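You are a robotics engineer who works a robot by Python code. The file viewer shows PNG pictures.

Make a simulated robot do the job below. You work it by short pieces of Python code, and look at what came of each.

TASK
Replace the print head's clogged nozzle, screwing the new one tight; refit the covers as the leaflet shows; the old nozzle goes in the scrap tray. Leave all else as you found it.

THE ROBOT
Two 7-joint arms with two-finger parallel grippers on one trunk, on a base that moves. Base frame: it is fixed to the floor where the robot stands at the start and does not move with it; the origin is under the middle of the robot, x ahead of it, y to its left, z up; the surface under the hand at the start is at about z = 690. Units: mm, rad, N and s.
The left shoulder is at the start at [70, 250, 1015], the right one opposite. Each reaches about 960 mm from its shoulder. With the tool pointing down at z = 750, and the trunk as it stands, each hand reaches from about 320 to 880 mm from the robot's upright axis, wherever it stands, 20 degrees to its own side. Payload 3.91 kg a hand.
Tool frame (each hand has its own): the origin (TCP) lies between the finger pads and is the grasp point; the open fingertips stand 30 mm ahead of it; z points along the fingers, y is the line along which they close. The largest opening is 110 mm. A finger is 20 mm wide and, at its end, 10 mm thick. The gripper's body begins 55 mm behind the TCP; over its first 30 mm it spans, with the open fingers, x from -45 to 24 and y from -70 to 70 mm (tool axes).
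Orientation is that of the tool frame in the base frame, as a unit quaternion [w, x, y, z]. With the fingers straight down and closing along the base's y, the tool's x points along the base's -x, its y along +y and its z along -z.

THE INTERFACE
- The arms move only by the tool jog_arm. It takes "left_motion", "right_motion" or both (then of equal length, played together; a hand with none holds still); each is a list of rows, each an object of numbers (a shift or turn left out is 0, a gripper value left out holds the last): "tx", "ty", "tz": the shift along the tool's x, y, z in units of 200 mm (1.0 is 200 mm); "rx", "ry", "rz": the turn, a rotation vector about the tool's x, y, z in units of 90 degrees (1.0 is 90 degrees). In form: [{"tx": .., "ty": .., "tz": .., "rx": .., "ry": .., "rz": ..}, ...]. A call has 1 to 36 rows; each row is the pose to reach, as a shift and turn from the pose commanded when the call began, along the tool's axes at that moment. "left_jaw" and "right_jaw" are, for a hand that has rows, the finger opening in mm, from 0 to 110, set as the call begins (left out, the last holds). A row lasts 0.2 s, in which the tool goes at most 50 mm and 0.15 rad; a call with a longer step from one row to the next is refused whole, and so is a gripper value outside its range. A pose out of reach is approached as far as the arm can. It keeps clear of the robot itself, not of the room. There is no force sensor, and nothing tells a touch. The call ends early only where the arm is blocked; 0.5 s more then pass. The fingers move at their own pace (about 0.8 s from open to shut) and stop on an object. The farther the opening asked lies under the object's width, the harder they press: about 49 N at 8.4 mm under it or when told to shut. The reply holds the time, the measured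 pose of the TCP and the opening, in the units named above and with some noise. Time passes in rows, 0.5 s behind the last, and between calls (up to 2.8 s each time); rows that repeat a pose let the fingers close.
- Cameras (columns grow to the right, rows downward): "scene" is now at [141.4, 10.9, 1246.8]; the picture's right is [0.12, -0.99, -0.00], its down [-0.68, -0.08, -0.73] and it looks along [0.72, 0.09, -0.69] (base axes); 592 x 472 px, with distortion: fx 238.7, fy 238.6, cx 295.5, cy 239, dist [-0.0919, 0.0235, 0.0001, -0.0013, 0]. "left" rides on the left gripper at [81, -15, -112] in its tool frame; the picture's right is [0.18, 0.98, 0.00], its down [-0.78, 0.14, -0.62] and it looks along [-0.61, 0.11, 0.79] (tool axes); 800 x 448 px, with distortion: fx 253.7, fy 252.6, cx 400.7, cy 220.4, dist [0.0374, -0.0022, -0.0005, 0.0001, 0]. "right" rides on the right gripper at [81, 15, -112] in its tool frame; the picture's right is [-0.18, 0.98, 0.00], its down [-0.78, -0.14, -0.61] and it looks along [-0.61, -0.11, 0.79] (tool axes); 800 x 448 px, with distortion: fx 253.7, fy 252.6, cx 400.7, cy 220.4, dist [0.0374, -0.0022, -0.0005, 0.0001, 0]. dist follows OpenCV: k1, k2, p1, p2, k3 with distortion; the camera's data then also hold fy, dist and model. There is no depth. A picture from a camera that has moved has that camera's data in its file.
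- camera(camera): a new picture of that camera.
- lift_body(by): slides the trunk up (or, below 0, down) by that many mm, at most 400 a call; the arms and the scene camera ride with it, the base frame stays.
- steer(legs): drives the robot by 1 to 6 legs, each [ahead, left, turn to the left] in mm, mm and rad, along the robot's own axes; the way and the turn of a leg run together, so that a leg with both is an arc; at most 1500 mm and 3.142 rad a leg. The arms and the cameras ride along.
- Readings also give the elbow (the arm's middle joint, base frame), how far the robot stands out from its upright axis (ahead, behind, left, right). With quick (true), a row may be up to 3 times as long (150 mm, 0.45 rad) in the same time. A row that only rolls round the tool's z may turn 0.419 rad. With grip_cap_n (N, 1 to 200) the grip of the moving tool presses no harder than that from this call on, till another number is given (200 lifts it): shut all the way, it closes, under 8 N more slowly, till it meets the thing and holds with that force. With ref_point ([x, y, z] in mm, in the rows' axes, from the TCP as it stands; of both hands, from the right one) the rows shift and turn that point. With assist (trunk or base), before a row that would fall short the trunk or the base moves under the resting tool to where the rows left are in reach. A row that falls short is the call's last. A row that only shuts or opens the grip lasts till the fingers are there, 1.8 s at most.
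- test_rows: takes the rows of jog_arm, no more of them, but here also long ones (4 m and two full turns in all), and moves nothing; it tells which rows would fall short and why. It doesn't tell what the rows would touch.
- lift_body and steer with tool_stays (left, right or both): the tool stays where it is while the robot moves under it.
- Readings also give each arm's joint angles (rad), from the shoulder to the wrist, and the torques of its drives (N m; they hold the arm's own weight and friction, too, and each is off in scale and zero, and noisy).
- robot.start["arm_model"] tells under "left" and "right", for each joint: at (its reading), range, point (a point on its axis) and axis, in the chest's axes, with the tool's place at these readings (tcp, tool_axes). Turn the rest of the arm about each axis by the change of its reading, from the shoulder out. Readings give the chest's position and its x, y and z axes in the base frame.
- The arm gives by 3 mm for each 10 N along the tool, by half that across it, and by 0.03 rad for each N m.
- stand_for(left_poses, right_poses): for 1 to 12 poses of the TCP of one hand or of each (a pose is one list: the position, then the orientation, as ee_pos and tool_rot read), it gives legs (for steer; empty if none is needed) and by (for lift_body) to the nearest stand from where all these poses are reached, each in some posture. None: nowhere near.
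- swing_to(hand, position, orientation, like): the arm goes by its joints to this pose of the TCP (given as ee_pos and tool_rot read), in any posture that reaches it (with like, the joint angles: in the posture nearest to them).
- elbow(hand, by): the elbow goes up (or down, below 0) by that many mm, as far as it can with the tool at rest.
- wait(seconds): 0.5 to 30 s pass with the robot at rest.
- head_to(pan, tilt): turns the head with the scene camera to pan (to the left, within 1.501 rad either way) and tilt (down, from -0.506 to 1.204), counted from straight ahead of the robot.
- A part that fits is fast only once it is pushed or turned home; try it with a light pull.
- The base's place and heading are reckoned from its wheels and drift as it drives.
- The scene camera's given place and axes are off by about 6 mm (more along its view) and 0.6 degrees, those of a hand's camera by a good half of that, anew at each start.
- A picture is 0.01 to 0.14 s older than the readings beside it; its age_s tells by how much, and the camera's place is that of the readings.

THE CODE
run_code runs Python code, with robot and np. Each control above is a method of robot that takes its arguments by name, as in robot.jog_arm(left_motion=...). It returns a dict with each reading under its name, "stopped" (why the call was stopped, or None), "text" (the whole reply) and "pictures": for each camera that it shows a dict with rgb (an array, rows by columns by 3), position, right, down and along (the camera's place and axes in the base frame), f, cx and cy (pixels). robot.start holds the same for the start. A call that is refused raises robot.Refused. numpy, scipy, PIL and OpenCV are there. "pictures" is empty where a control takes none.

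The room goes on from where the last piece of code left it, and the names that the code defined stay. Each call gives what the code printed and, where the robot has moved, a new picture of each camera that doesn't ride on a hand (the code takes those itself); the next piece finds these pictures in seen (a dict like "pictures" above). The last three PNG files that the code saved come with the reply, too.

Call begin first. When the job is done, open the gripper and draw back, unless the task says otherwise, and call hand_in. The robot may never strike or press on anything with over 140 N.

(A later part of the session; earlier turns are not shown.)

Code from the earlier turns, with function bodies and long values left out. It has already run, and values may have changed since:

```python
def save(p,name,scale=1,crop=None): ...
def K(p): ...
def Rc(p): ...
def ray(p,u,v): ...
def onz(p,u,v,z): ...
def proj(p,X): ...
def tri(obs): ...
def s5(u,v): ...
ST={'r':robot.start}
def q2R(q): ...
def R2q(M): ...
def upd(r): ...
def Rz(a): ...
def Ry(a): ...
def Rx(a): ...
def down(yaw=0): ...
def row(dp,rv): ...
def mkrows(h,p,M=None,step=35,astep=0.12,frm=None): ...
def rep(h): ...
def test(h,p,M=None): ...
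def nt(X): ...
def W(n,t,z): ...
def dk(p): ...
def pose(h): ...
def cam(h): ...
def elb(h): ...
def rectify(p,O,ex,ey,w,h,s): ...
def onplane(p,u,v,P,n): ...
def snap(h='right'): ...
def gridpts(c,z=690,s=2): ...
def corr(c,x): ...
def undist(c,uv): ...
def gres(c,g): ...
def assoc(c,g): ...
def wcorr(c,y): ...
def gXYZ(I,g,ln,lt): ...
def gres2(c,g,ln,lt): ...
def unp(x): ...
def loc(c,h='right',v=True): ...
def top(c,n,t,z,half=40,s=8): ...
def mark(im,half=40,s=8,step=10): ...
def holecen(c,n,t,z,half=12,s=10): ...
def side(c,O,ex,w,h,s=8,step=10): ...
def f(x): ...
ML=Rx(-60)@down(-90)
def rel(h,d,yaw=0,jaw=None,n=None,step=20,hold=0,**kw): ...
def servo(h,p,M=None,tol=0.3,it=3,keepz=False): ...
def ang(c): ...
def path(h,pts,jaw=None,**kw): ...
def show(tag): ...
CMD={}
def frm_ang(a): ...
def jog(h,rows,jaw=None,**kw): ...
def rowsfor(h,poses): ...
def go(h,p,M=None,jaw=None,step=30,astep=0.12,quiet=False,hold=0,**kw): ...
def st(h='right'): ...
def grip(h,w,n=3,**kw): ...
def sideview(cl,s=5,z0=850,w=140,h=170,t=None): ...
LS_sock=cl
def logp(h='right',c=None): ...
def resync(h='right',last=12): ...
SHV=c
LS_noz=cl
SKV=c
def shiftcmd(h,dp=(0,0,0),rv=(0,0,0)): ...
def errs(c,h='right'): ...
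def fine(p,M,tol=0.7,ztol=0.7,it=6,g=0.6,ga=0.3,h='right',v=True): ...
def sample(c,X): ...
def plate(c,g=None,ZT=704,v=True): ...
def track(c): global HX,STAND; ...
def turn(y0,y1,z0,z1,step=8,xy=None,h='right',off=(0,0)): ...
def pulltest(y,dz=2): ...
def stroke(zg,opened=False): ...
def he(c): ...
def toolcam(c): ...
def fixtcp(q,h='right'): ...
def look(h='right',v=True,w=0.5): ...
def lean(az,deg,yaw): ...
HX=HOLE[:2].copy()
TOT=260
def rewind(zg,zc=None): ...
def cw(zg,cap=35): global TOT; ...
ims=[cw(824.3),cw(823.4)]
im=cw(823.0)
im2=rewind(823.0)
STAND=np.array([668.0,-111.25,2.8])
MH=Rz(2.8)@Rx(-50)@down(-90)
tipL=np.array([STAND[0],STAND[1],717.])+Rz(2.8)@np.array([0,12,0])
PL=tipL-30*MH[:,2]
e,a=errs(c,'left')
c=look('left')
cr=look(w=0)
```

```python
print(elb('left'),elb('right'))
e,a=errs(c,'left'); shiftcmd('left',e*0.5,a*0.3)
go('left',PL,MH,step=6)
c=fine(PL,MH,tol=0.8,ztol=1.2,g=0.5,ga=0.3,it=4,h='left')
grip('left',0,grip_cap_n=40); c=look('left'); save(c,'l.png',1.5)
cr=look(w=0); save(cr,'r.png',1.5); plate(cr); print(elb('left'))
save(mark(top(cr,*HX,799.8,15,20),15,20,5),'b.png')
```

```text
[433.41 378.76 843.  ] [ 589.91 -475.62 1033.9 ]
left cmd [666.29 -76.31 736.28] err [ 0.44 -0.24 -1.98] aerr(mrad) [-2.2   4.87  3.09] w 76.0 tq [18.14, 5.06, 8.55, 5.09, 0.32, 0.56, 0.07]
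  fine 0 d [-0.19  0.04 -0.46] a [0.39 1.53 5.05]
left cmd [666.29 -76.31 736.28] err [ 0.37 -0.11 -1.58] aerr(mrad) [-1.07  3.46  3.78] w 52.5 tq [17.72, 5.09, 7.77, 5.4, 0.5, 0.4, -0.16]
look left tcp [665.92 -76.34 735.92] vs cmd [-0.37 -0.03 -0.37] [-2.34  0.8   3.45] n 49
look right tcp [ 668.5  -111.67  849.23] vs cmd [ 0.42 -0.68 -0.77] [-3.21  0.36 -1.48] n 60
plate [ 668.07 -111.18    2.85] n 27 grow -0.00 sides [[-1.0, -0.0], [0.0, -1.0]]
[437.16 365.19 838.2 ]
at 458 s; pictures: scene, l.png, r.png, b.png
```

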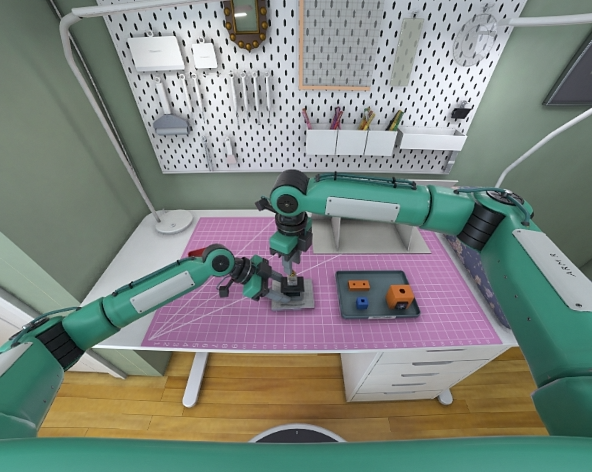

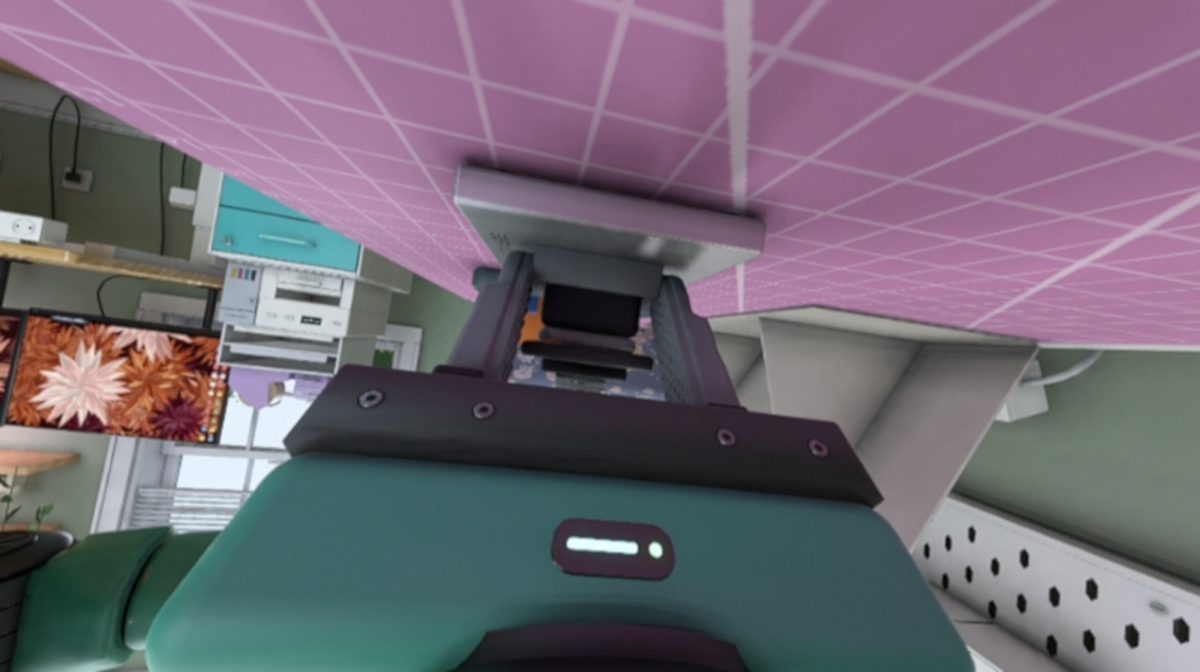

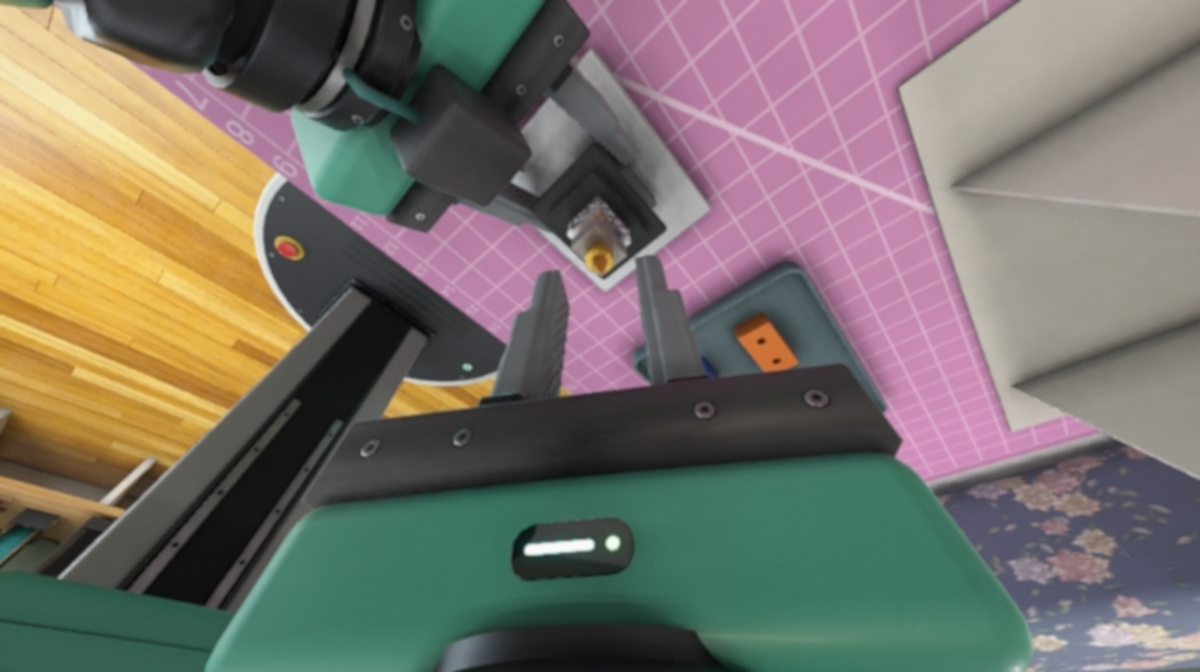

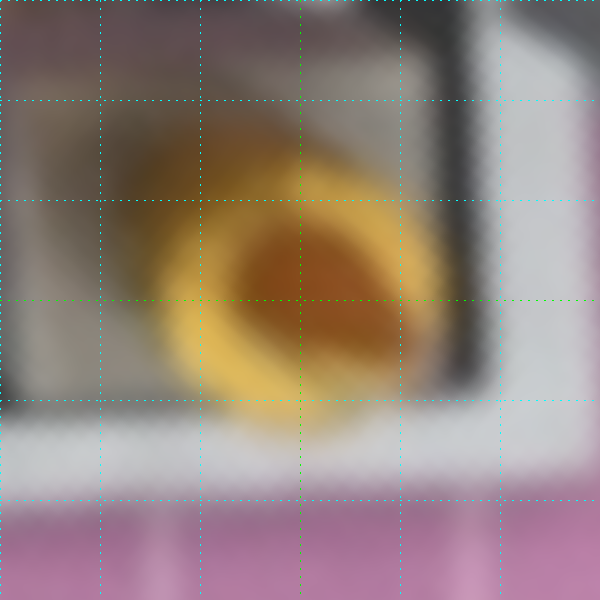

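```python
go('right',[*HX,826],down(240),step=8); go('right',[*HX,822.7],down(240),step=1.5)
c=fine([*HX,822.7],down(240),tol=0.6,ztol=0.5,g=0.5,ga=0.2,it=8)
grip('right',0,grip_cap_n=50); c=look(); ZG=c['tp'][2]
OFF=(c['tR'].T@(np.array([*HX,c['tp'][2]])-c['tp']))[:2]; print('off',OFF); OFF[1]=0
Y=240
def tq7(): return ST['r']['right_joint torques'][6]
while Y>-80:
    y1=Y-20; turn(Y,y1,ZG-0.6-(240-Y)/360,ZG-0.6-(240-y1)/360,step=5,off=OFF); Y=y1; TOT+=20
    print('   Y',Y,'TOT',TOT,'tq7',tq7())
    if abs(tq7())>0.2: break
c=look(); plate(c); save(c,'r.png',5,(300,120,500,280))
```

```text
right cmd [ 668.07 -110.99  826.  ] err [ 1.56 -0.05  0.2 ] aerr(mrad) [-2.61  1.09 -1.62] w 30.3 tq [26.88, -1.48, 9.41, 4.42, -0.22, 0.43, 0.0]
right cmd [ 668.07 -110.99  822.7 ] err [ 0.8  -0.56 -0.3 ] aerr(mrad) [-1.85 -0.76 -1.62] w 30.3 tq [26.69, -1.74, 9.45, 4.11, -0.21, 0.44, -0.06]
  fine 0 d [ 0.06 -0.21 -1.09] a [-2.99  0.21 -1.43]
  fine 1 d [ 0.02  0.37 -0.02] a [-3.21  0.55 -1.7 ]
right cmd [ 668.07 -110.99  822.7 ] err [0.62 0.31 0.7 ] aerr(mrad) [-3.37  2.94 -0.04] w 12.3 tq [26.75, -0.61, 9.53, 3.92, -0.34, 0.26, -0.03]
look right tcp [ 667.75 -110.78  822.8 ] vs cmd [-0.32  0.21  0.1 ] [-3.09  2.32 -1.27] n 55
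off [-0.02  0.39]
right cmd [ 668.09 -110.98  822.14] err [0.61 0.3  1.16] aerr(mrad) [-1.53 -2.38 -0.31] w 12.3 tq [25.88, -0.9, 8.62, 4.16, -0.04, 0.26, -0.03]
   Y 220 TOT 1240 tq7 -0.03
right cmd [ 668.09 -110.98  822.09] err [0.61 0.31 1.11] aerr(mrad) [-2.08  1.92  1.48] w 12.3 tq [25.17, -0.62, 8.44, 3.32, -0.45, 0.15, -0.01]
   Y 200 TOT 1260 tq7 -0.01
right cmd [ 668.09 -110.99  822.03] err [0.6  0.31 1.17] aerr(mrad) [0.27 1.98 7.71] w 12.3 tq [27.29, -0.39, 9.68, 3.28, -0.7, -0.02, -0.01]
   Y 180 TOT 1280 tq7 -0.01
right cmd [ 668.09 -110.99  821.98] err [0.63 0.42 1.12] aerr(mrad) [-0.  0. -4.] w 12.3 tq [27.82, 0.47, 10.47, 3.93, -0.71, 0.12, -0.06]
   Y 160 TOT 1300 tq7 -0.06
right cmd [ 668.09 -111.    821.92] err [0.63 0.42 1.18] aerr(mrad) [1.86 3.54 3.74] w 12.3 tq [25.99, 1.19, 8.55, 3.23, -0.7, -0.22, -0.05]
   Y 140 TOT 1320 tq7 -0.05
right cmd [ 668.08 -111.    821.86] err [0.67 0.52 1.14] aerr(mrad) [2.81 0.36 0.58] w 12.3 tq [27.3, -0.34, 9.44, 3.65, -0.64, 0.02, -0.02]
   Y 120 TOT 1340 tq7 -0.02
right cmd [ 668.08 -111.01  821.81] err [0.67 0.52 1.19] aerr(mrad) [2.96 2.7  2.06] w 12.3 tq [26.7, -0.85, 9.14, 4.88, -0.4, 0.07, -0.04]
   Y 100 TOT 1360 tq7 -0.04
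right cmd [ 668.07 -111.01  821.75] err [0.68 0.52 1.15] aerr(mrad) [4.45 0.45 2.26] w 12.3 tq [26.0, -0.8, 8.93, 4.89, 0.1, -0.19, -0.03]
   Y 80 TOT 1380 tq7 -0.03
right cmd [ 668.07 -111.    821.7 ] err [0.59 0.55 1.2 ] aerr(mrad) [ 2.61 -1.09 -0.04] w 12.3 tq [24.41, -1.94, 7.96, 6.05, 0.55, -0.32, -0.05]
   Y 60 TOT 1400 tq7 -0.05
right cmd [ 668.06 -111.    821.64] err [0.71 0.62 1.16] aerr(mrad) [-0.    0.    4.16] w 12.3 tq [26.1, -2.31, 9.11, 4.34, -0.55, 0.71, 0.03]
   Y 40 TOT 1420 tq7 0.03
right cmd [ 668.06 -110.99  821.59] err [ 0.38 -0.23  1.11] aerr(mrad) [-2.   -0.08  1.48] w 12.3 tq [25.88, 0.01, 8.37, 4.19, -0.73, 0.26, 0.1]
   Y 20 TOT 1440 tq7 0.1
right cmd [ 668.06 -110.99  821.53] err [-0.89 -0.72  1.07] aerr(mrad) [ 1.72 -2.25  3.75] w 12.4 tq [24.75, -0.52, 7.96, 5.18, -0.24, 0.24, 0.17]
   Y 0 TOT 1460 tq7 0.17
right cmd [ 668.06 -110.98  821.48] err [0.97 0.01 1.22] aerr(mrad) [ 1.91 -0.61  9.99] w 12.1 tq [26.23, -2.43, 9.51, 6.0, -0.03, 0.7, 0.2]
   Y -20 TOT 1480 tq7 0.2
right cmd [ 668.06 -110.98  821.42] err [0.11 1.79 1.08] aerr(mrad) [-0.93 -1.77 -0.17] w 11.7 tq [26.69, -1.71, 9.54, 6.23, -0.14, 0.54, -0.05]
   Y -40 TOT 1500 tq7 -0.05
right cmd [ 668.07 -110.97  821.36] err [0.09 2.11 1.14] aerr(mrad) [1.22 1.58 6.89] w 12.4 tq [24.09, -1.05, 7.84, 6.06, -0.01, 0.16, 0.15]
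   Y -60 TOT 1520 tq7 0.15
right cmd [ 668.07 -110.97  821.31] err [ 0.55 -0.72  1.19] aerr(mrad) [-1.48 -1.35  6.51] w 11.9 tq [24.79, -1.25, 8.34, 5.31, -0.58, 0.59, 0.17]
   Y -80 TOT 1540 tq7 0.17
look right tcp [ 668.03 -111.06  821.97] vs cmd [-0.04 -0.09  0.66] [-0.79  0.09  3.27] n 99
plate [ 667.8  -110.63    2.57] n 33 grow -0.30 sides [[-1.0, -0.0], [0.0, -1.0], [1.0, 0.0]]
at 482 s; pictures: scene, r.png
```

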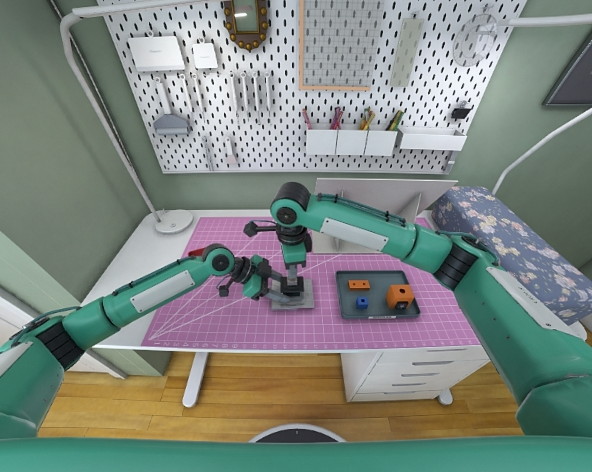

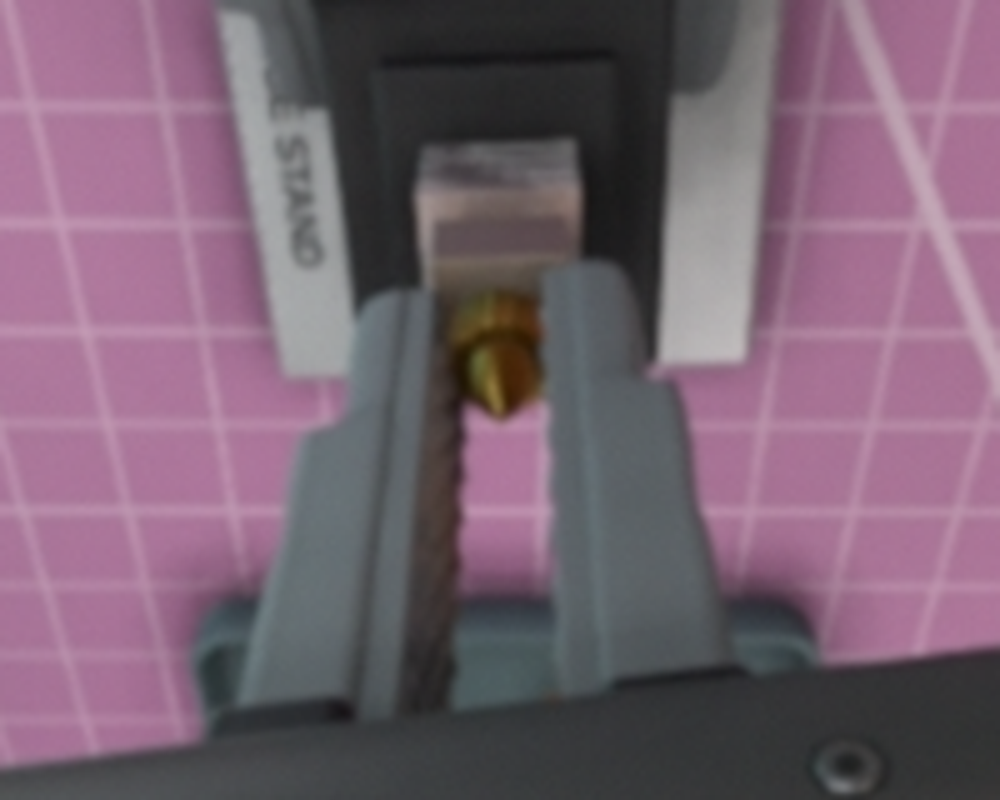

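```python
p,Mm=CMD['right']; go('right',[p[0],p[1],822.2],Mm,quiet=True)
grip('right',30); c=look(); A0=c
go('right',[*HX,824.5],down(-80),quiet=True); turn(-80,60,824.5,824.5,step=14)
go('right',[*HX,822],down(60),quiet=True,step=1.5)
c=fine([*HX,821.8],down(60),tol=0.6,ztol=0.4,g=0.5,ga=0.2,it=8)
grip('right',0,grip_cap_n=200); c=look(); ZG=c['tp'][2]
OFF=(c['tR'].T@(np.array([*HX,c['tp'][2]])-c['tp']))[:2]; print('off',OFF); OFF[1]=0
Y=60; log=[]; import io,contextlib
while Y>-30:
    with contextlib.redirect_stdout(io.StringIO()): r=turn(Y,Y-5,ZG-0.2,ZG-0.2,step=2.5,off=OFF)
    Y-=5; log.append((Y,tq7(),r['right_width']))
    if r['stopped']: print(r['stopped']); break
print(log); c=look(); plate(c)
```

```text
right cmd [ 668.07 -110.97  822.2 ] err [0.57 0.1  1.2 ] aerr(mrad) [-1.48 -1.35  2.06] w 30.2 tq [26.52, -2.31, 8.68, 6.38, -0.17, 0.37, -0.02]
look right tcp [ 668.86 -110.53  821.93] vs cmd [ 0.79  0.45 -0.27] [-2.11  1.08  2.16] n 94
right cmd [ 668.07 -110.99  824.5 ] err [-0.32  0.67 -1.  ] aerr(mrad) [-2.18 -5.22  5.57] w 30.2 tq [26.88, -1.3, 9.34, 5.36, -0.18, 0.36, 0.0]
  fine 0 d [-0.06  1.31 -0.61] a [-3.42 -5.09 -0.73]
  fine 1 d [-0.05  0.31 -0.37] a [-3.31 -5.26 -0.74]
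right cmd [ 668.07 -110.99  821.8 ] err [-0.12 -0.11 -0.2 ] aerr(mrad) [-3.37  2.94 -0.04] w 12.3 tq [26.55, -1.4, 9.26, 5.2, -0.17, 0.32, -0.03]
look right tcp [ 668.1  -110.76  821.59] vs cmd [ 0.02  0.22 -0.21] [-4.23  4.69 -0.67] n 111
off [ 0.21 -0.09]
[(55, 0.1, 12.3), (50, -0.04, 11.8), (45, 0.03, 12.3), (40, 0.2, 12.3), (35, 0.18, 11.7), (30, 0.18, 12.1), (25, 0.13, 12.1), (20, 0.05, 11.8), (15, 0.04, 12.1), (10, 0.23, 12.1), (5, 0.12, 11.6), (0, 0.16, 12.1), (-5, 0.11, 12.1), (-10, -0.05, 11.6), (-15, 0.11, 12.3), (-20, 0.22, 12.3), (-25, 0.17, 11.7), (-30, 0.2, 12.6)]
look right tcp [ 668.44 -110.62  821.9 ] vs cmd [0.19 0.47 0.5 ] [0.39 2.14 6.59] n 112
plate [ 667.96 -110.37    2.45] n 15 grow -0.01 sides [[0.0, -1.0], [-0.0, 1.0]]
at 504 s; pictures: scene
```

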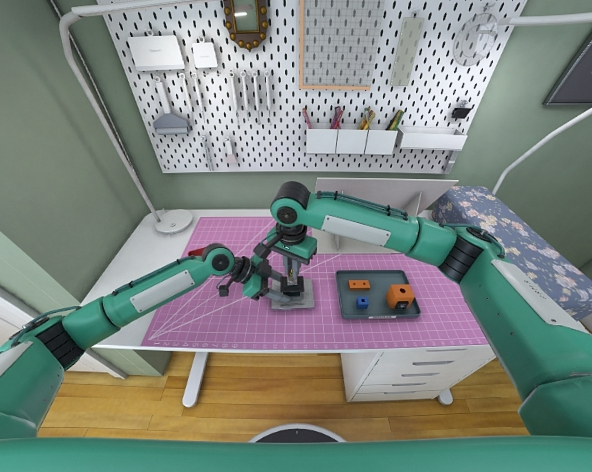

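```python
grip('right',30); go('right',[*HX,860],down(-30),step=10)
grip('left',76); go('left',PL-55*MH[:,2],MH,step=12); go('left',[668,10,797],ML,jaw=110)
go('right',[685,-111,855],down(0)); c=look(); track(c)
cl=look('left'); LS_new=cl
save(np.hstack([sideview(cl,16,820,40,45),side(LS_noz,[668.9+20,-113.65,820],[-1,0,0],40,45,16)]),'l.png')
save(np.hstack([mark(top(c,*HX,z,15,20),15,20,5) for z in (799.3,790.3)]),'b.png')
```

```text
right cmd [ 668.25 -111.09  821.39] err [ 1.47 -0.38  0.51] aerr(mrad) [ 0.77  1.85 -2.07] w 30.5 tq [26.34, -2.58, 8.99, 5.8, -0.14, 0.38, -0.04]
right cmd [ 668.07 -110.99  860.  ] err [0.82 0.67 0.4 ] aerr(mrad) [ 0.77  1.85 -2.07] w 30.5 tq [26.41, -1.15, 9.09, 4.84, -0.22, 0.41, -0.06]
left cmd [666.29 -76.31 736.28] err [ 1.28 -0.57 -0.98] aerr(mrad) [-2.46  2.5  -1.97] w 76.4 tq [17.55, 4.97, 8.72, 5.55, 0.49, 0.63, 0.03]
left cmd [664.23 -34.23 771.64] err [ 1.58 -0.6  -0.34] aerr(mrad) [-2.46  2.5  -1.97] w 76.4 tq [17.73, 5.44, 8.76, 4.3, 0.56, 0.61, 0.0]
left cmd [668.  10. 797.] err [ 0.68 -0.61 -0.7 ] aerr(mrad) [-3.06  1.78 -0.91] w 109.9 tq [16.59, 7.36, 8.43, 4.66, 0.55, 0.57, 0.07]
right cmd [ 685. -111.  855.] err [0.75 0.12 0.2 ] aerr(mrad) [4.23 1.45 1.77] w 30.5 tq [27.03, -1.24, 8.93, 5.32, -0.21, 0.43, 0.0]
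look right tcp [ 685.71 -110.96  855.08] vs cmd [0.71 0.04 0.08] [ 3.8   1.73 -1.35] n 127
plate [ 667.93 -110.48    2.63] n 51 grow -0.21 sides [[0.0, -1.0], [-0.0, 1.0], [1.0, 0.0]]
look left tcp [667.3   10.42 796.74] vs cmd [-0.7   0.42 -0.26] [-2.35  0.84  2.87] n 80
at 512 s; pictures: scene, l.png, b.png
```

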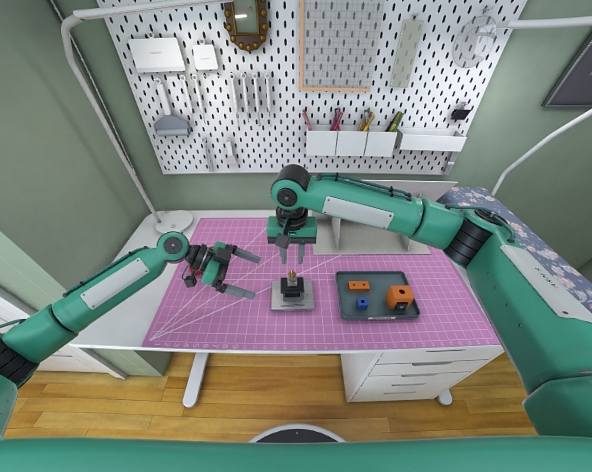

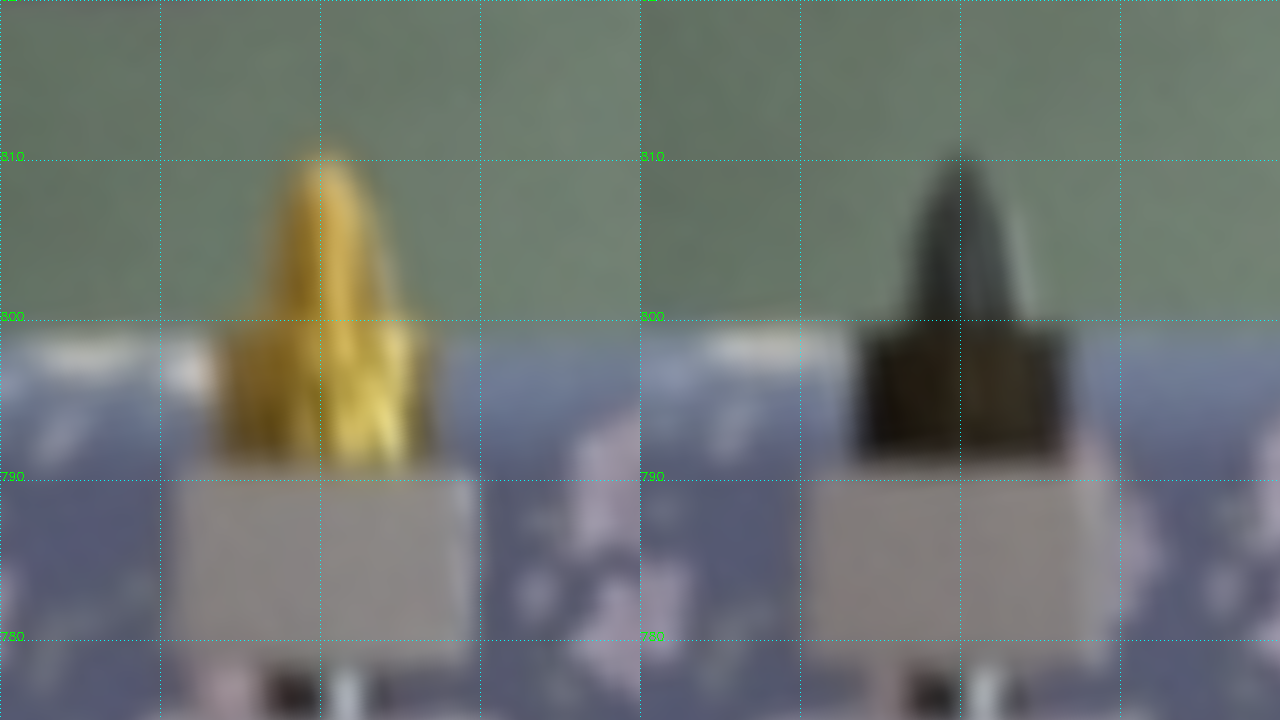

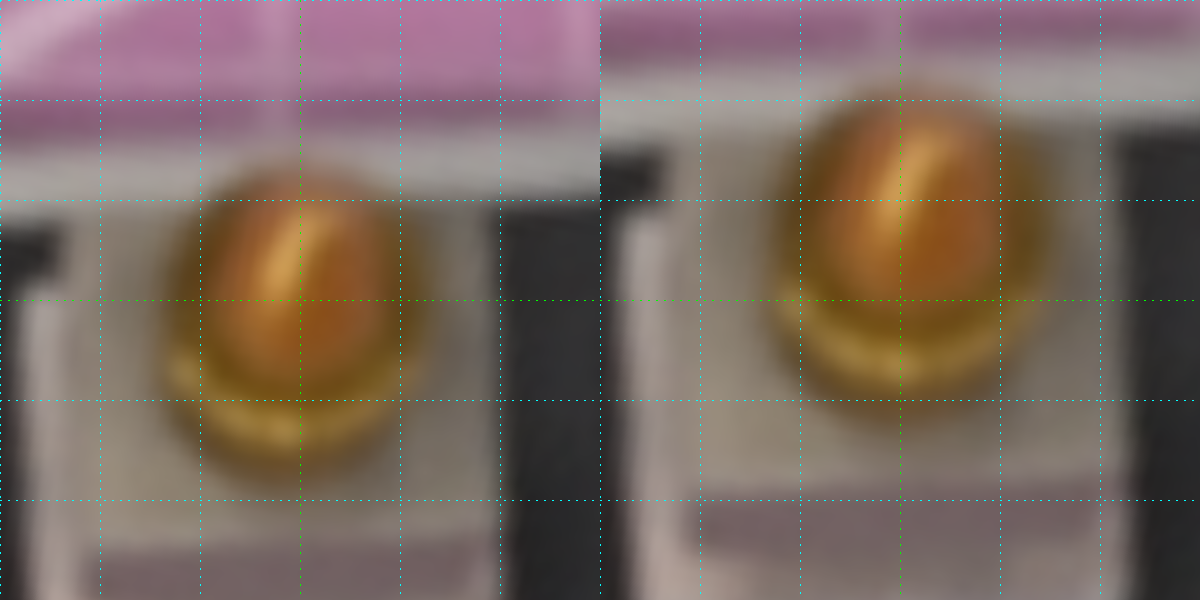

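```python
HX=np.array([667.9,-110.15]); print(STAND)
go('right',[660,-305,855],down(0),jaw=46)
go('right',[660,-305,780],down(0)); s1=look()
go('right',[630,-307,765],down(0)); s2=look()
obs=[holecen(cc,630.5,-307,719.5,8,20) for cc in (s1,s2,SKV)]
save(np.hstack([mark(top(cc,630,-307,719.3,25,12),25,12,5) for cc in (s1,s2,SKV)]),'b.png')
```

```text
[ 667.93 -110.48    2.63]
right cmd [ 660. -305.  855.] err [ 3.28  0.59 -2.6 ] aerr(mrad) [ 4.23  1.45 -0.21] w 46.2 tq [23.86, -0.06, 8.68, 4.26, -0.08, 0.25, -0.01]
right cmd [ 660. -305.  780.] err [ 2.07 -0.43 -1.2 ] aerr(mrad) [ 4.23  1.45 -0.21] w 46.2 tq [22.56, 1.58, 8.62, 5.7, -0.21, 0.44, -0.11]
look right tcp [ 661.86 -306.26  778.66] vs cmd [ 1.86 -1.26 -1.34] [ 4.07  3.04 -1.42] n 117
right cmd [ 630. -307.  765.] err [ 1.82 -0.62 -0.6 ] aerr(mrad) [4.23 1.45 1.77] w 46.2 tq [22.52, 1.38, 8.8, 5.46, -0.06, 0.26, -0.09]
look right tcp [ 632.07 -308.43  763.49] vs cmd [ 2.07 -1.43 -1.51] [ 4.05  2.86 -1.54] n 120
at 517 s; pictures: scene, b.png
```

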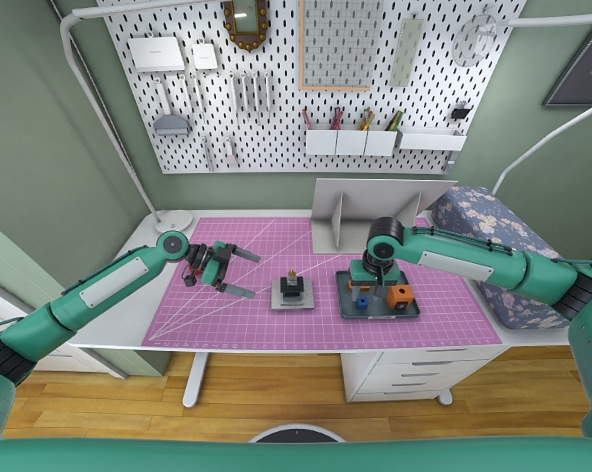

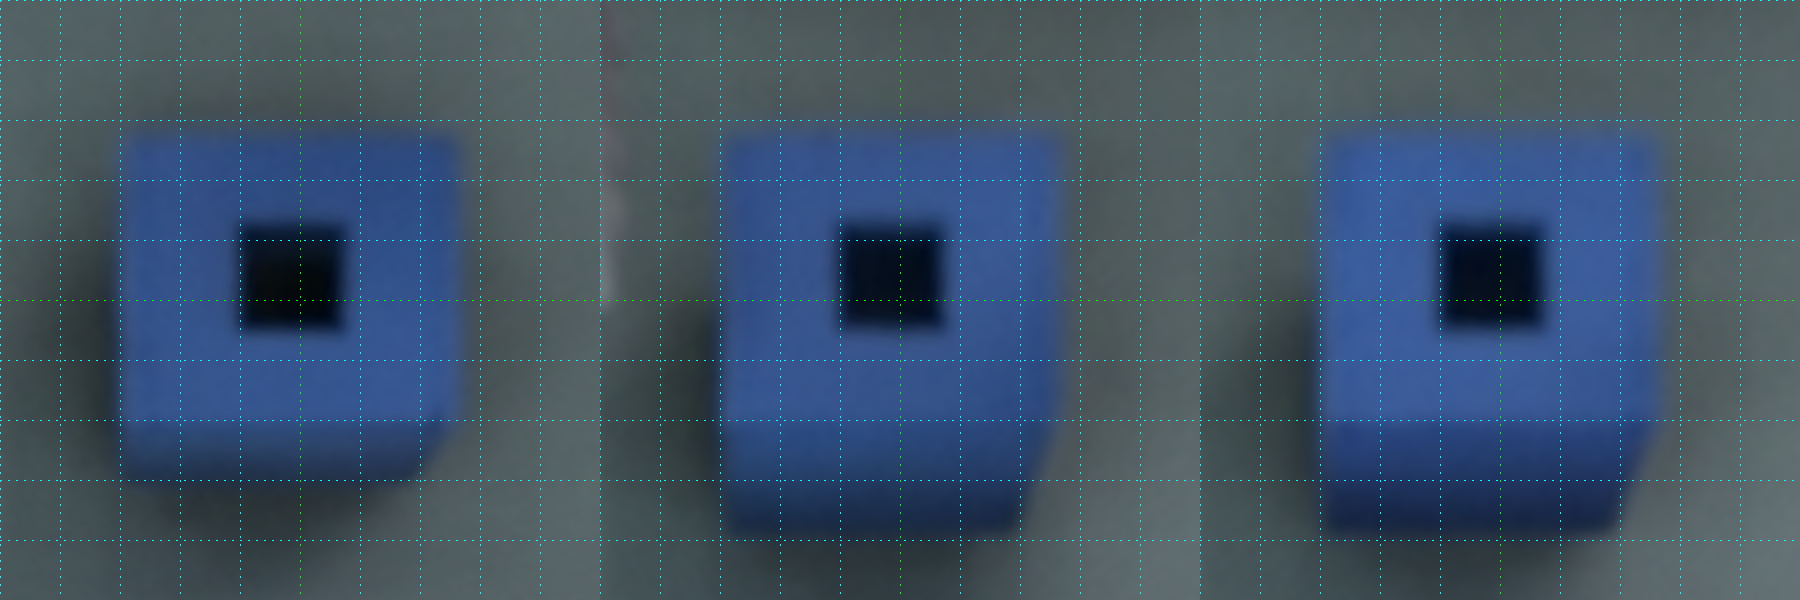

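```python
SK=np.array([631.9,-306.25])
e,a=errs(s2); shiftcmd('right',e*0.9,a*0.7)
go('right',[*SK,745],down(0),step=10); go('right',[*SK,730],down(0),step=4)
c=fine([*SK,730],down(0),tol=0.5,ztol=0.8,g=0.5,ga=0.3,it=8)
grip('right',0,grip_cap_n=30); c=look(); SKG=c
go('right',[*SK,745],down(0),step=5)
go('right',[*SK,865],down(0))
YS=STAND[2]
go('right',[*HX,865],down(YS)); c=look(); e,a=errs(c); shiftcmd('right',e*0.6,a*0.5)
go('right',[*HX,849],down(YS),step=4); c=look()
def toolview(c,z,half=25,s=12,step=5):
    return mark(rectify(toolcam(c),np.array([-half,half,z*1.]),np.array([0,-1.,0]),np.array([1.,0,0]),2*half,2*half,s),half,s,step)
save(toolview(c,SKG['tp'][2]-719.3),'b.png')
save(sideview(look('left',False,0),10,850,60,80),'l.png')
```

```text
right cmd [ 631.9  -306.25  745.  ] err [-1.19  1.    0.3 ] aerr(mrad) [-4.76 -5.41 -0.21] w 46.2 tq [21.62, 1.23, 8.39, 6.51, -0.23, 0.42, 0.0]
right cmd [ 631.9  -306.25  730.  ] err [0.21 1.97 1.4 ] aerr(mrad) [-4.76 -5.41 -0.21] w 46.2 tq [21.5, 1.9, 8.28, 6.2, -0.15, 0.43, -0.1]
  fine 0 d [-0.49  0.78  1.13] a [-5.27 -3.52 -1.28]
  fine 1 d [-0.72  0.92  0.3 ] a [-5.37 -3.58 -1.33]
  fine 2 d [-0.14  0.01 -0.25] a [ 3.3  -2.6  -1.32]
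right cmd [ 631.9  -306.25  730.  ] err [-0.26  0.23  1.8 ] aerr(mrad) [ 1.72 -2.25 -2.2 ] w 26.8 tq [20.31, 1.62, 7.47, 6.61, 0.13, 0.43, -0.05]
look right tcp [ 631.7  -305.7   730.04] vs cmd [-0.2   0.55  0.04] [ 2.63 -0.23 -1.52] n 74
right cmd [ 631.9  -306.25  745.  ] err [-1.03  0.44  0.7 ] aerr(mrad) [ 5.95 -0.8  -2.2 ] w 26.8 tq [21.96, 1.62, 8.56, 6.13, -0.07, 0.27, -0.06]
right cmd [ 631.9  -306.25  865.  ] err [1.04 1.22 1.1 ] aerr(mrad) [ 3.96 -0.53 -0.21] w 26.8 tq [22.49, -0.24, 8.66, 4.33, -0.04, 0.27, -0.01]
right cmd [ 667.9  -110.15  865.  ] err [-1.78 -0.85  1.7 ] aerr(mrad) [-3.98  0.44  6.52] w 26.8 tq [26.32, -1.15, 9.53, 4.88, -0.04, 0.34, -0.09]
look right tcp [ 665.73 -110.15  865.75] vs cmd [-2.17 -0.    0.75] [-3.19  1.67  3.79] n 120
right cmd [ 667.9  -110.15  849.  ] err [-0.82 -1.12  0.5 ] aerr(mrad) [-3.98  0.44  6.52] w 26.8 tq [26.49, -1.16, 9.42, 5.11, -0.17, 0.39, -0.05]
look right tcp [ 667.28 -110.58  849.12] vs cmd [-0.62 -0.43  0.12] [-3.12  1.99  3.91] n 112
at 531 s; pictures: scene, b.png, l.png
```

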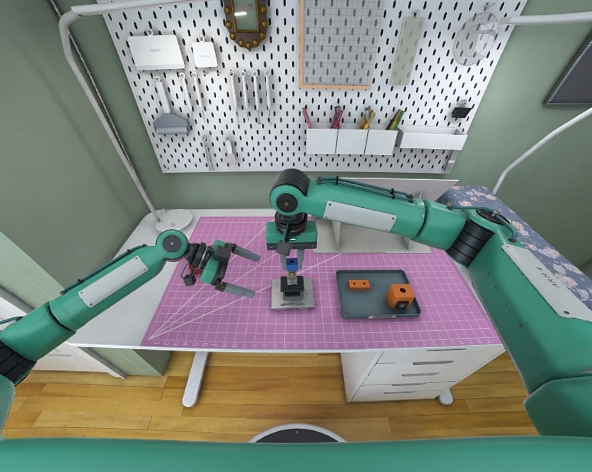

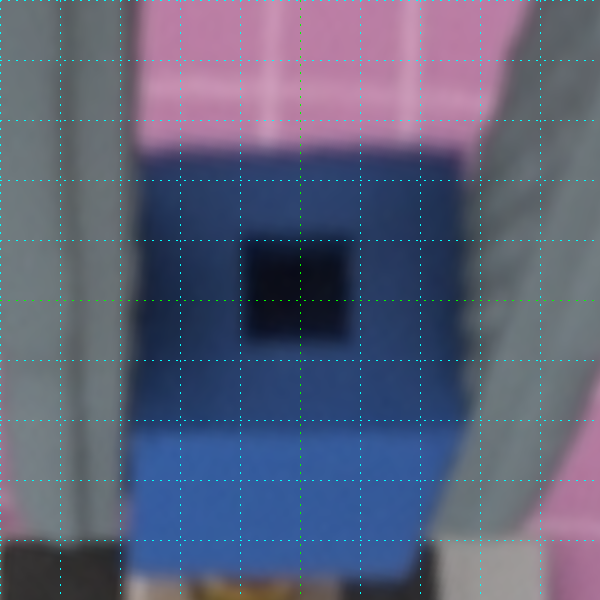

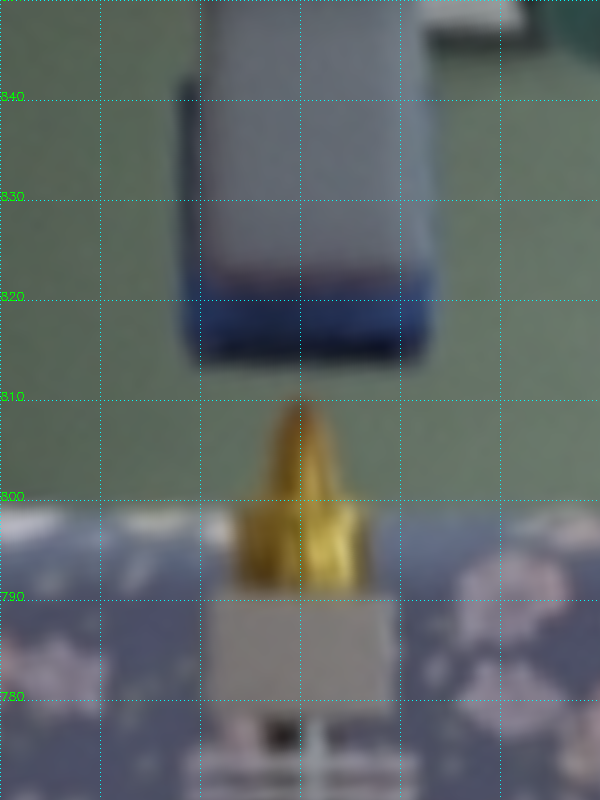

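```python
TX=HX+[-0.1,-0.1]
shiftcmd('right',(-0.3,-0.2,0),(-1.5,1,3))
go('right',[*TX,827.5],down(YS),step=4)
c=fine([*TX,827.5],down(YS),tol=0.45,ztol=1.0,g=0.5,ga=0.3,it=8)
ims=[sideview(look('left',False,0),8,830,50,70)]
for z in (822,816):
    go('right',[*TX,z],down(YS),step=1.2); c=look(); ims.append(sideview(look('left',False,0),8,830,50,70))
    if c['tp'][2]-z>2: break
save(np.hstack(ims),'l.png')
```

```text
right cmd [ 667.8  -110.25  827.5 ] err [ 1.06 -0.57  0.8 ] aerr(mrad) [ 4.2   1.55 -3.67] w 26.8 tq [26.24, -2.19, 9.31, 4.96, -0.13, 0.44, -0.08]
  fine 0 d [ 0.23 -0.04  0.71] a [ 4.28  3.24 -4.89]
right cmd [ 667.8  -110.25  822.  ] err [-0.5   0.17  2.1 ] aerr(mrad) [ 3.98 -0.44 -3.67] w 26.8 tq [22.98, -1.9, 6.54, 4.83, -0.15, 0.44, 0.02]
look right tcp [ 667.48 -109.45  824.03] vs cmd [-0.32  0.8   2.03] [ 3.08  1.23 -4.83] n 112
at 535 s; pictures: scene, l.png
```

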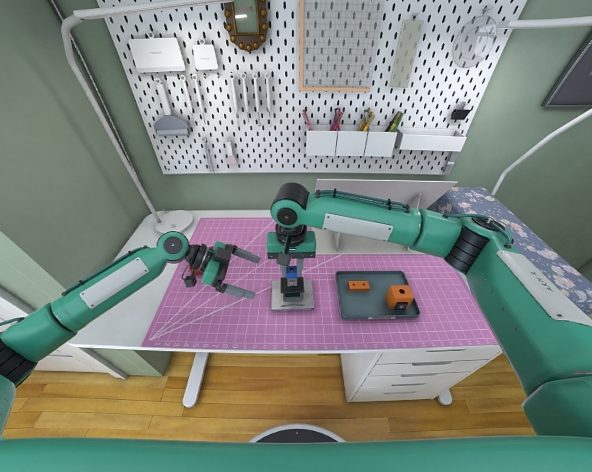

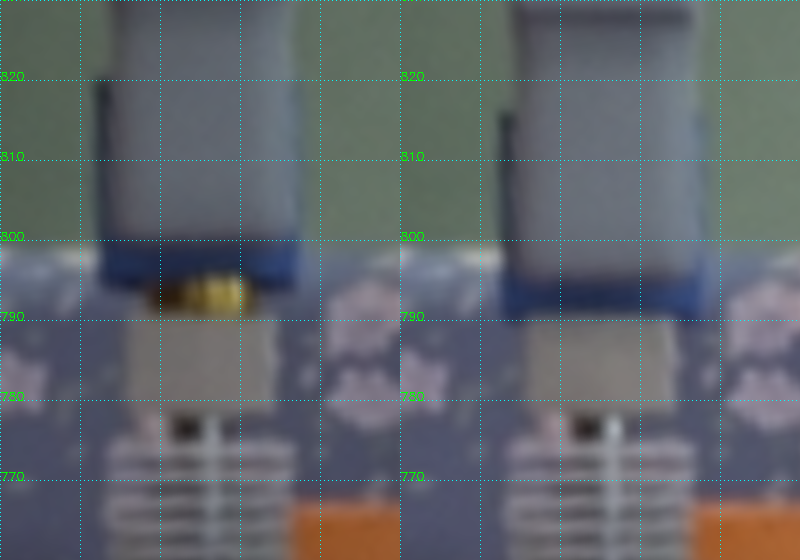

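```python
shiftcmd('right',(0,0,0),(1.5,1,-2))
TX=HX+[0.0,-0.5]
go('right',[*TX,825.6],down(YS),step=2)
c=fine([*TX,825.6],down(YS),tol=0.4,ztol=1.0,g=0.5,ga=0.3,it=8)
go('right',[*TX,822],down(YS),step=1); c=look(); ims=[sideview(look('left',False,0),8,830,50,70)]
save(np.hstack(ims),'l.png'); save(mark(top(c,*HX,c['tp'][2]-10,25,12),25,12,5),'b.png')
```

```text
right cmd [ 667.9  -110.65  825.6 ] err [ 0.38 -0.43  0.7 ] aerr(mrad) [ 4.2   1.55 -3.67] w 26.8 tq [26.77, -1.45, 9.2, 5.21, -0.04, 0.27, -0.05]
  fine 0 d [-0.49 -0.15  0.98] a [ 4.32  3.18 -4.87]
  fine 1 d [0.18 0.73 1.13] a [ 3.26 -4.53  4.05]
  fine 2 d [-0.    0.49  0.19] a [ 3.36 -4.65  3.96]
  fine 3 d [-0.05 -0.67 -0.75] a [ 2.19 -3.57 -4.82]
  fine 4 d [-0.35  0.02 -0.58] a [ 2.3  -3.71 -4.75]
right cmd [ 667.9  -110.65  822.  ] err [ 0.86 -0.56  2.2 ] aerr(mrad) [ 1.77 -2.21 -5.64] w 26.8 tq [22.74, -0.86, 6.83, 5.19, -0.24, 0.29, -0.11]
look right tcp [ 668.33 -110.82  824.22] vs cmd [ 0.43 -0.17  2.22] [ 3.41 -3.52 -4.87] n 111
at 542 s; pictures: scene, l.png, b.png
```

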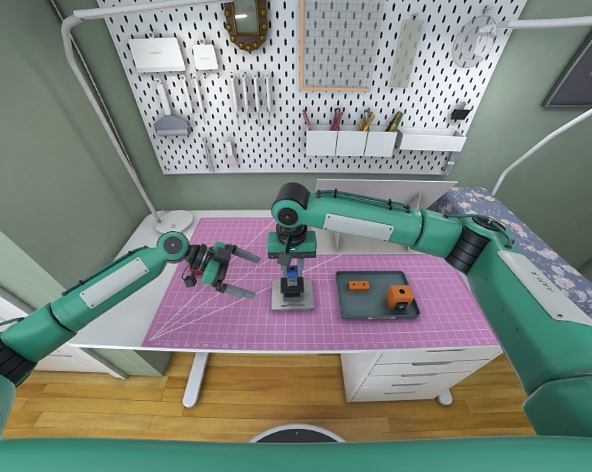

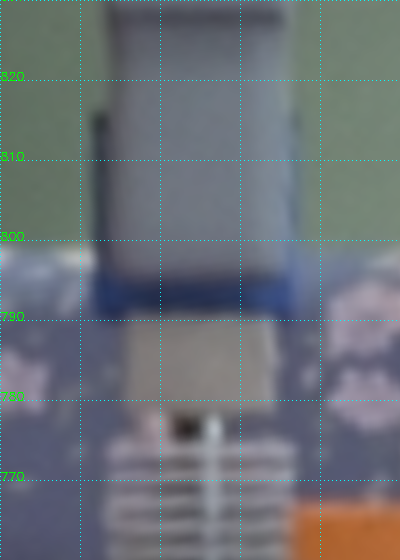

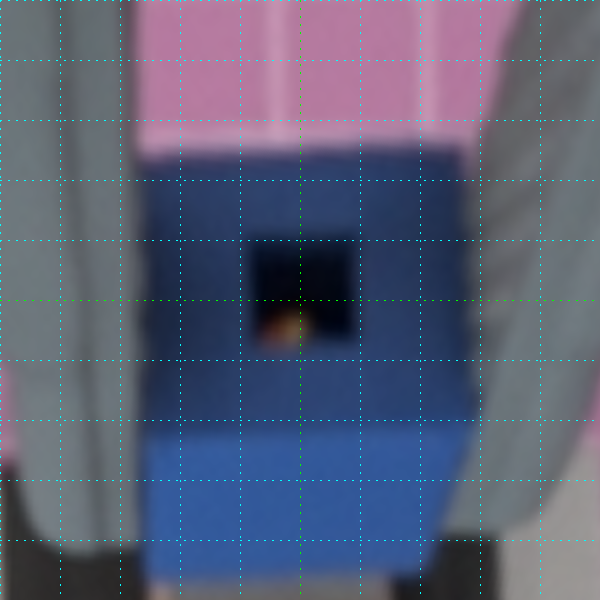

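```python
for d in [(-0.6,0.2),(-1.1,0.4),(-1.1,0.9),(-0.6,-0.4)]:
    go('right',[*(TX+d),822.4],down(YS),step=0.4,hold=1,quiet=True); c=look(); print('   rel',c['tp'][:2]-HX)
    if c['tp'][2]<823.3: break
save(sideview(look('left',False,0),8,830,50,70),'l.png')
```

```text
look right tcp [ 668.53 -110.27  824.18] vs cmd [1.23 0.18 1.78] [-1.57 -0.14 -0.96] n 112
   rel [ 0.63 -0.12]
look right tcp [ 668.14 -110.28  824.21] vs cmd [ 1.34 -0.03  1.81] [ 0.81 -3.25 -1.27] n 111
   rel [ 0.24 -0.13]
look right tcp [ 667.16 -110.48  821.48] vs cmd [ 0.36 -0.73 -0.92] [-2.03 -4.51 -1.85] n 107
   rel [-0.74 -0.33]
at 546 s; pictures: scene, l.png
```

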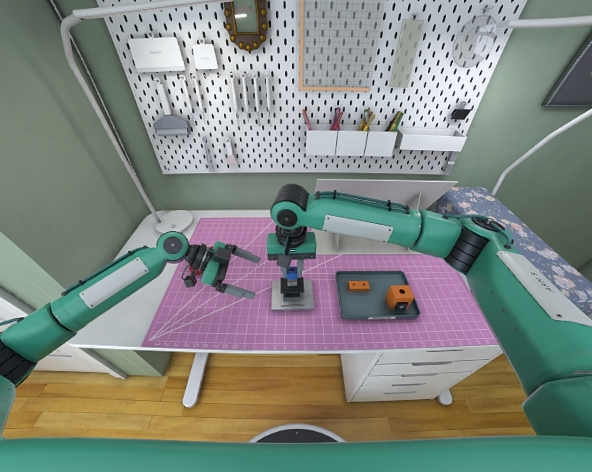

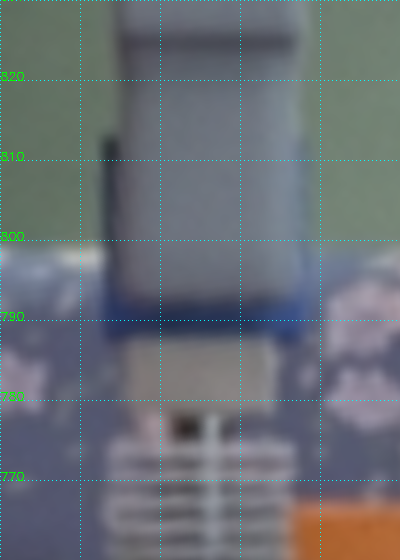

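```python
TX=HX+[-0.7,-0.1]; ims=[]
for z in (816,812,809):
    go('right',[*TX,z],down(YS),step=1.2); c=look(); ims.append(sideview(look('left',False,0),8,830,50,70))
save(np.hstack(ims),'l.png')
```

```text
right cmd [ 667.2  -110.25  816.  ] err [0.16 0.36 0.2 ] aerr(mrad) [-2.21 -1.77  0.28] w 26.8 tq [26.08, -2.67, 8.75, 5.34, 0.04, 0.54, -0.01]
look right tcp [ 667.24 -109.86  816.02] vs cmd [0.04 0.39 0.02] [-1.95 -1.48 -0.98] n 108
right cmd [ 667.2  -110.25  812.  ] err [ 0.74 -1.67  2.2 ] aerr(mrad) [ 1.77 -2.21 -1.69] w 26.8 tq [23.26, -1.81, 7.13, 5.53, 0.2, 0.18, -0.07]
look right tcp [ 667.66 -110.44  813.3 ] vs cmd [ 0.46 -0.19  1.3 ] [ 1.79 -1.28 -0.39] n 110
right cmd [ 667.2  -110.25  809.  ] err [ 0.77 -1.57  5.2 ] aerr(mrad) [-0.22 -1.99 -1.69] w 26.8 tq [20.59, -3.18, 5.61, 4.63, -0.17, 1.11, -0.1]
look right tcp [ 667.65 -110.37  813.25] vs cmd [ 0.45 -0.12  4.25] [ 0.71 -1.01 -0.49] n 107
at 550 s; pictures: scene, l.png
```

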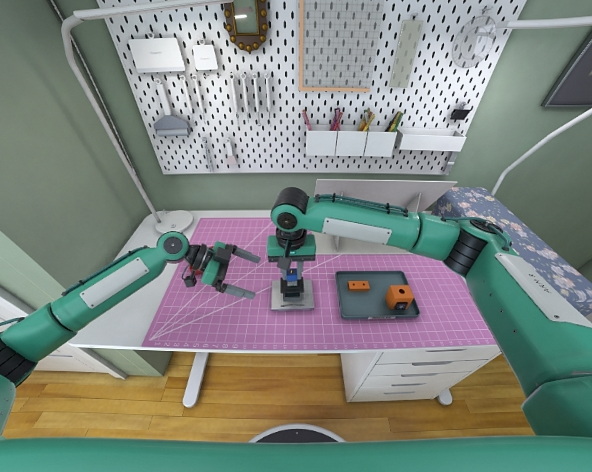

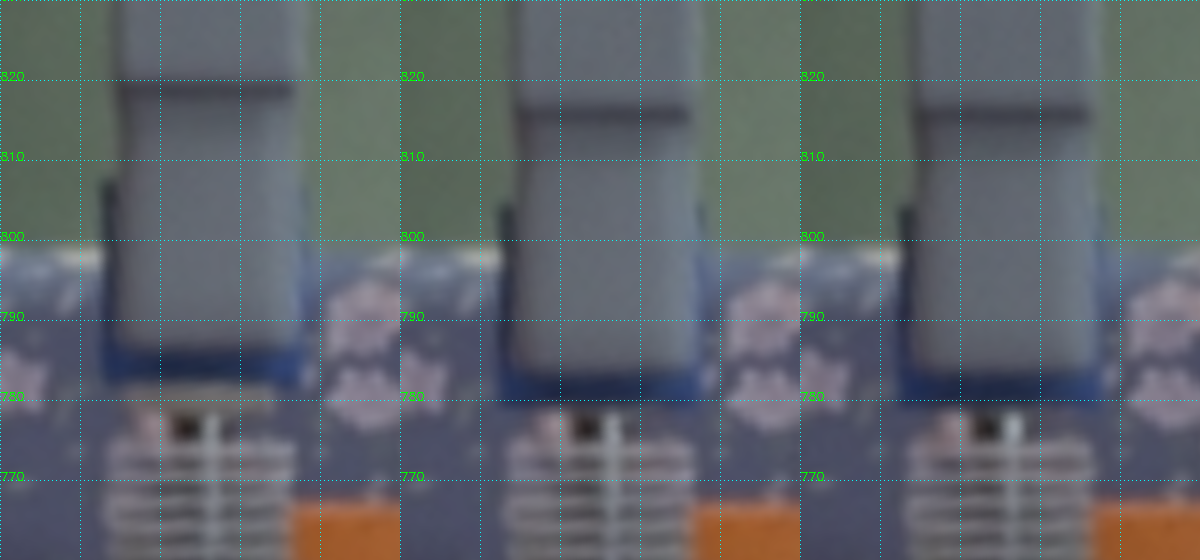

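```python
go('right',[*(HX+[-0.3,-0.2]),812.5],down(YS),step=2)
grip('right',48); go('right',[*HX,860],down(YS),step=10)
go('right',[690,-111,860],down(0)); c=look(); track(c); SKC=c
cl=look('left',True,0)
save(np.hstack([sideview(cl,12,820,50,55),side(LS_sock,[668.9+25,-113.65,820],[-1,0,0],50,55,12)]),'l.png')
save(mark(top(c,*HX,802.8,25,12),25,12,5),'b1.png')
go('right',[680,-400,860],down(0),jaw=78)
go('right',[680,-411,815],down(0)); s1=look()
go('right',[641,-411,800],down(0)); s2=look()
X,res=tri([holecen(cc,641,-411,753.5,12,10) for cc in (s1,s2,SHV,SKV,c)]); print(X,res); SHP=X
save(np.hstack([mark(top(cc,X[0],X[1],X[2],40,8),40,8,10) for cc in (s1,s2)]),'b.png')
```

```text
right cmd [ 667.6  -110.35  812.5 ] err [ 0.37 -1.47  1.7 ] aerr(mrad) [ 1.77 -2.21 -1.69] w 26.8 tq [25.81, -1.25, 8.6, 5.59, -0.07, 0.24, -0.02]
right cmd [ 667.6  -110.35  812.5 ] err [-0.31 -0.15 -0.6 ] aerr(mrad) [ 0.   -0.   -1.69] w 48.3 tq [26.88, -2.23, 9.25, 5.23, -0.12, 0.37, -0.04]
right cmd [ 667.9  -110.15  860.  ] err [-0.11  1.49 -1.5 ] aerr(mrad) [ 0.   -0.   -1.69] w 48.3 tq [26.17, -2.08, 9.06, 4.61, -0.18, 0.42, -0.05]
right cmd [ 690. -111.  860.] err [ 1.47  0.94 -1.7 ] aerr(mrad) [-1.98  0.27  1.77] w 48.3 tq [27.35, -1.25, 9.29, 4.85, -0.05, 0.29, -0.07]
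look right tcp [ 690.79 -110.    858.9 ] vs cmd [ 0.79  1.   -1.1 ] [-1.54  1.19  1.74] n 123
plate [ 667.86 -110.47    2.67] n 52 grow -0.20 sides [[0.0, -1.0], [-0.0, 1.0], [1.0, 0.0]]
look left tcp [667.12  10.66 796.92] vs cmd [-0.88  0.66 -0.08] [-2.22  0.93  2.98] n 80
right cmd [ 680. -400.  860.] err [ 0.24  2.2  -2.8 ] aerr(mrad) [-1.98  0.27  1.77] w 78.1 tq [22.56, 0.76, 9.0, 4.7, -0.15, 0.29, -0.02]
right cmd [ 680. -411.  815.] err [1.08 0.74 1.4 ] aerr(mrad) [-1.72  2.25  1.77] w 78.1 tq [22.07, 1.67, 9.14, 5.16, -0.15, 0.28, 0.01]
look right tcp [ 681.87 -411.91  816.26] vs cmd [ 1.87 -0.91  1.26] [-1.37  2.17  1.87] n 124
right cmd [ 641. -411.  800.] err [ 0.73 -1.76  0.4 ] aerr(mrad) [-1.98  0.27  1.77] w 78.1 tq [20.21, 2.44, 8.94, 4.97, -0.03, 0.29, -0.06]
look right tcp [ 642.19 -412.29  799.75] vs cmd [ 1.19 -1.29 -0.25] [-1.29  2.43  1.66] n 115
[ 640.13 -410.96  752.37] [0.09, 0.05, 0.13, 0.04, 0.01]
at 560 s; pictures: scene, l.png, b1.png, b.png
```

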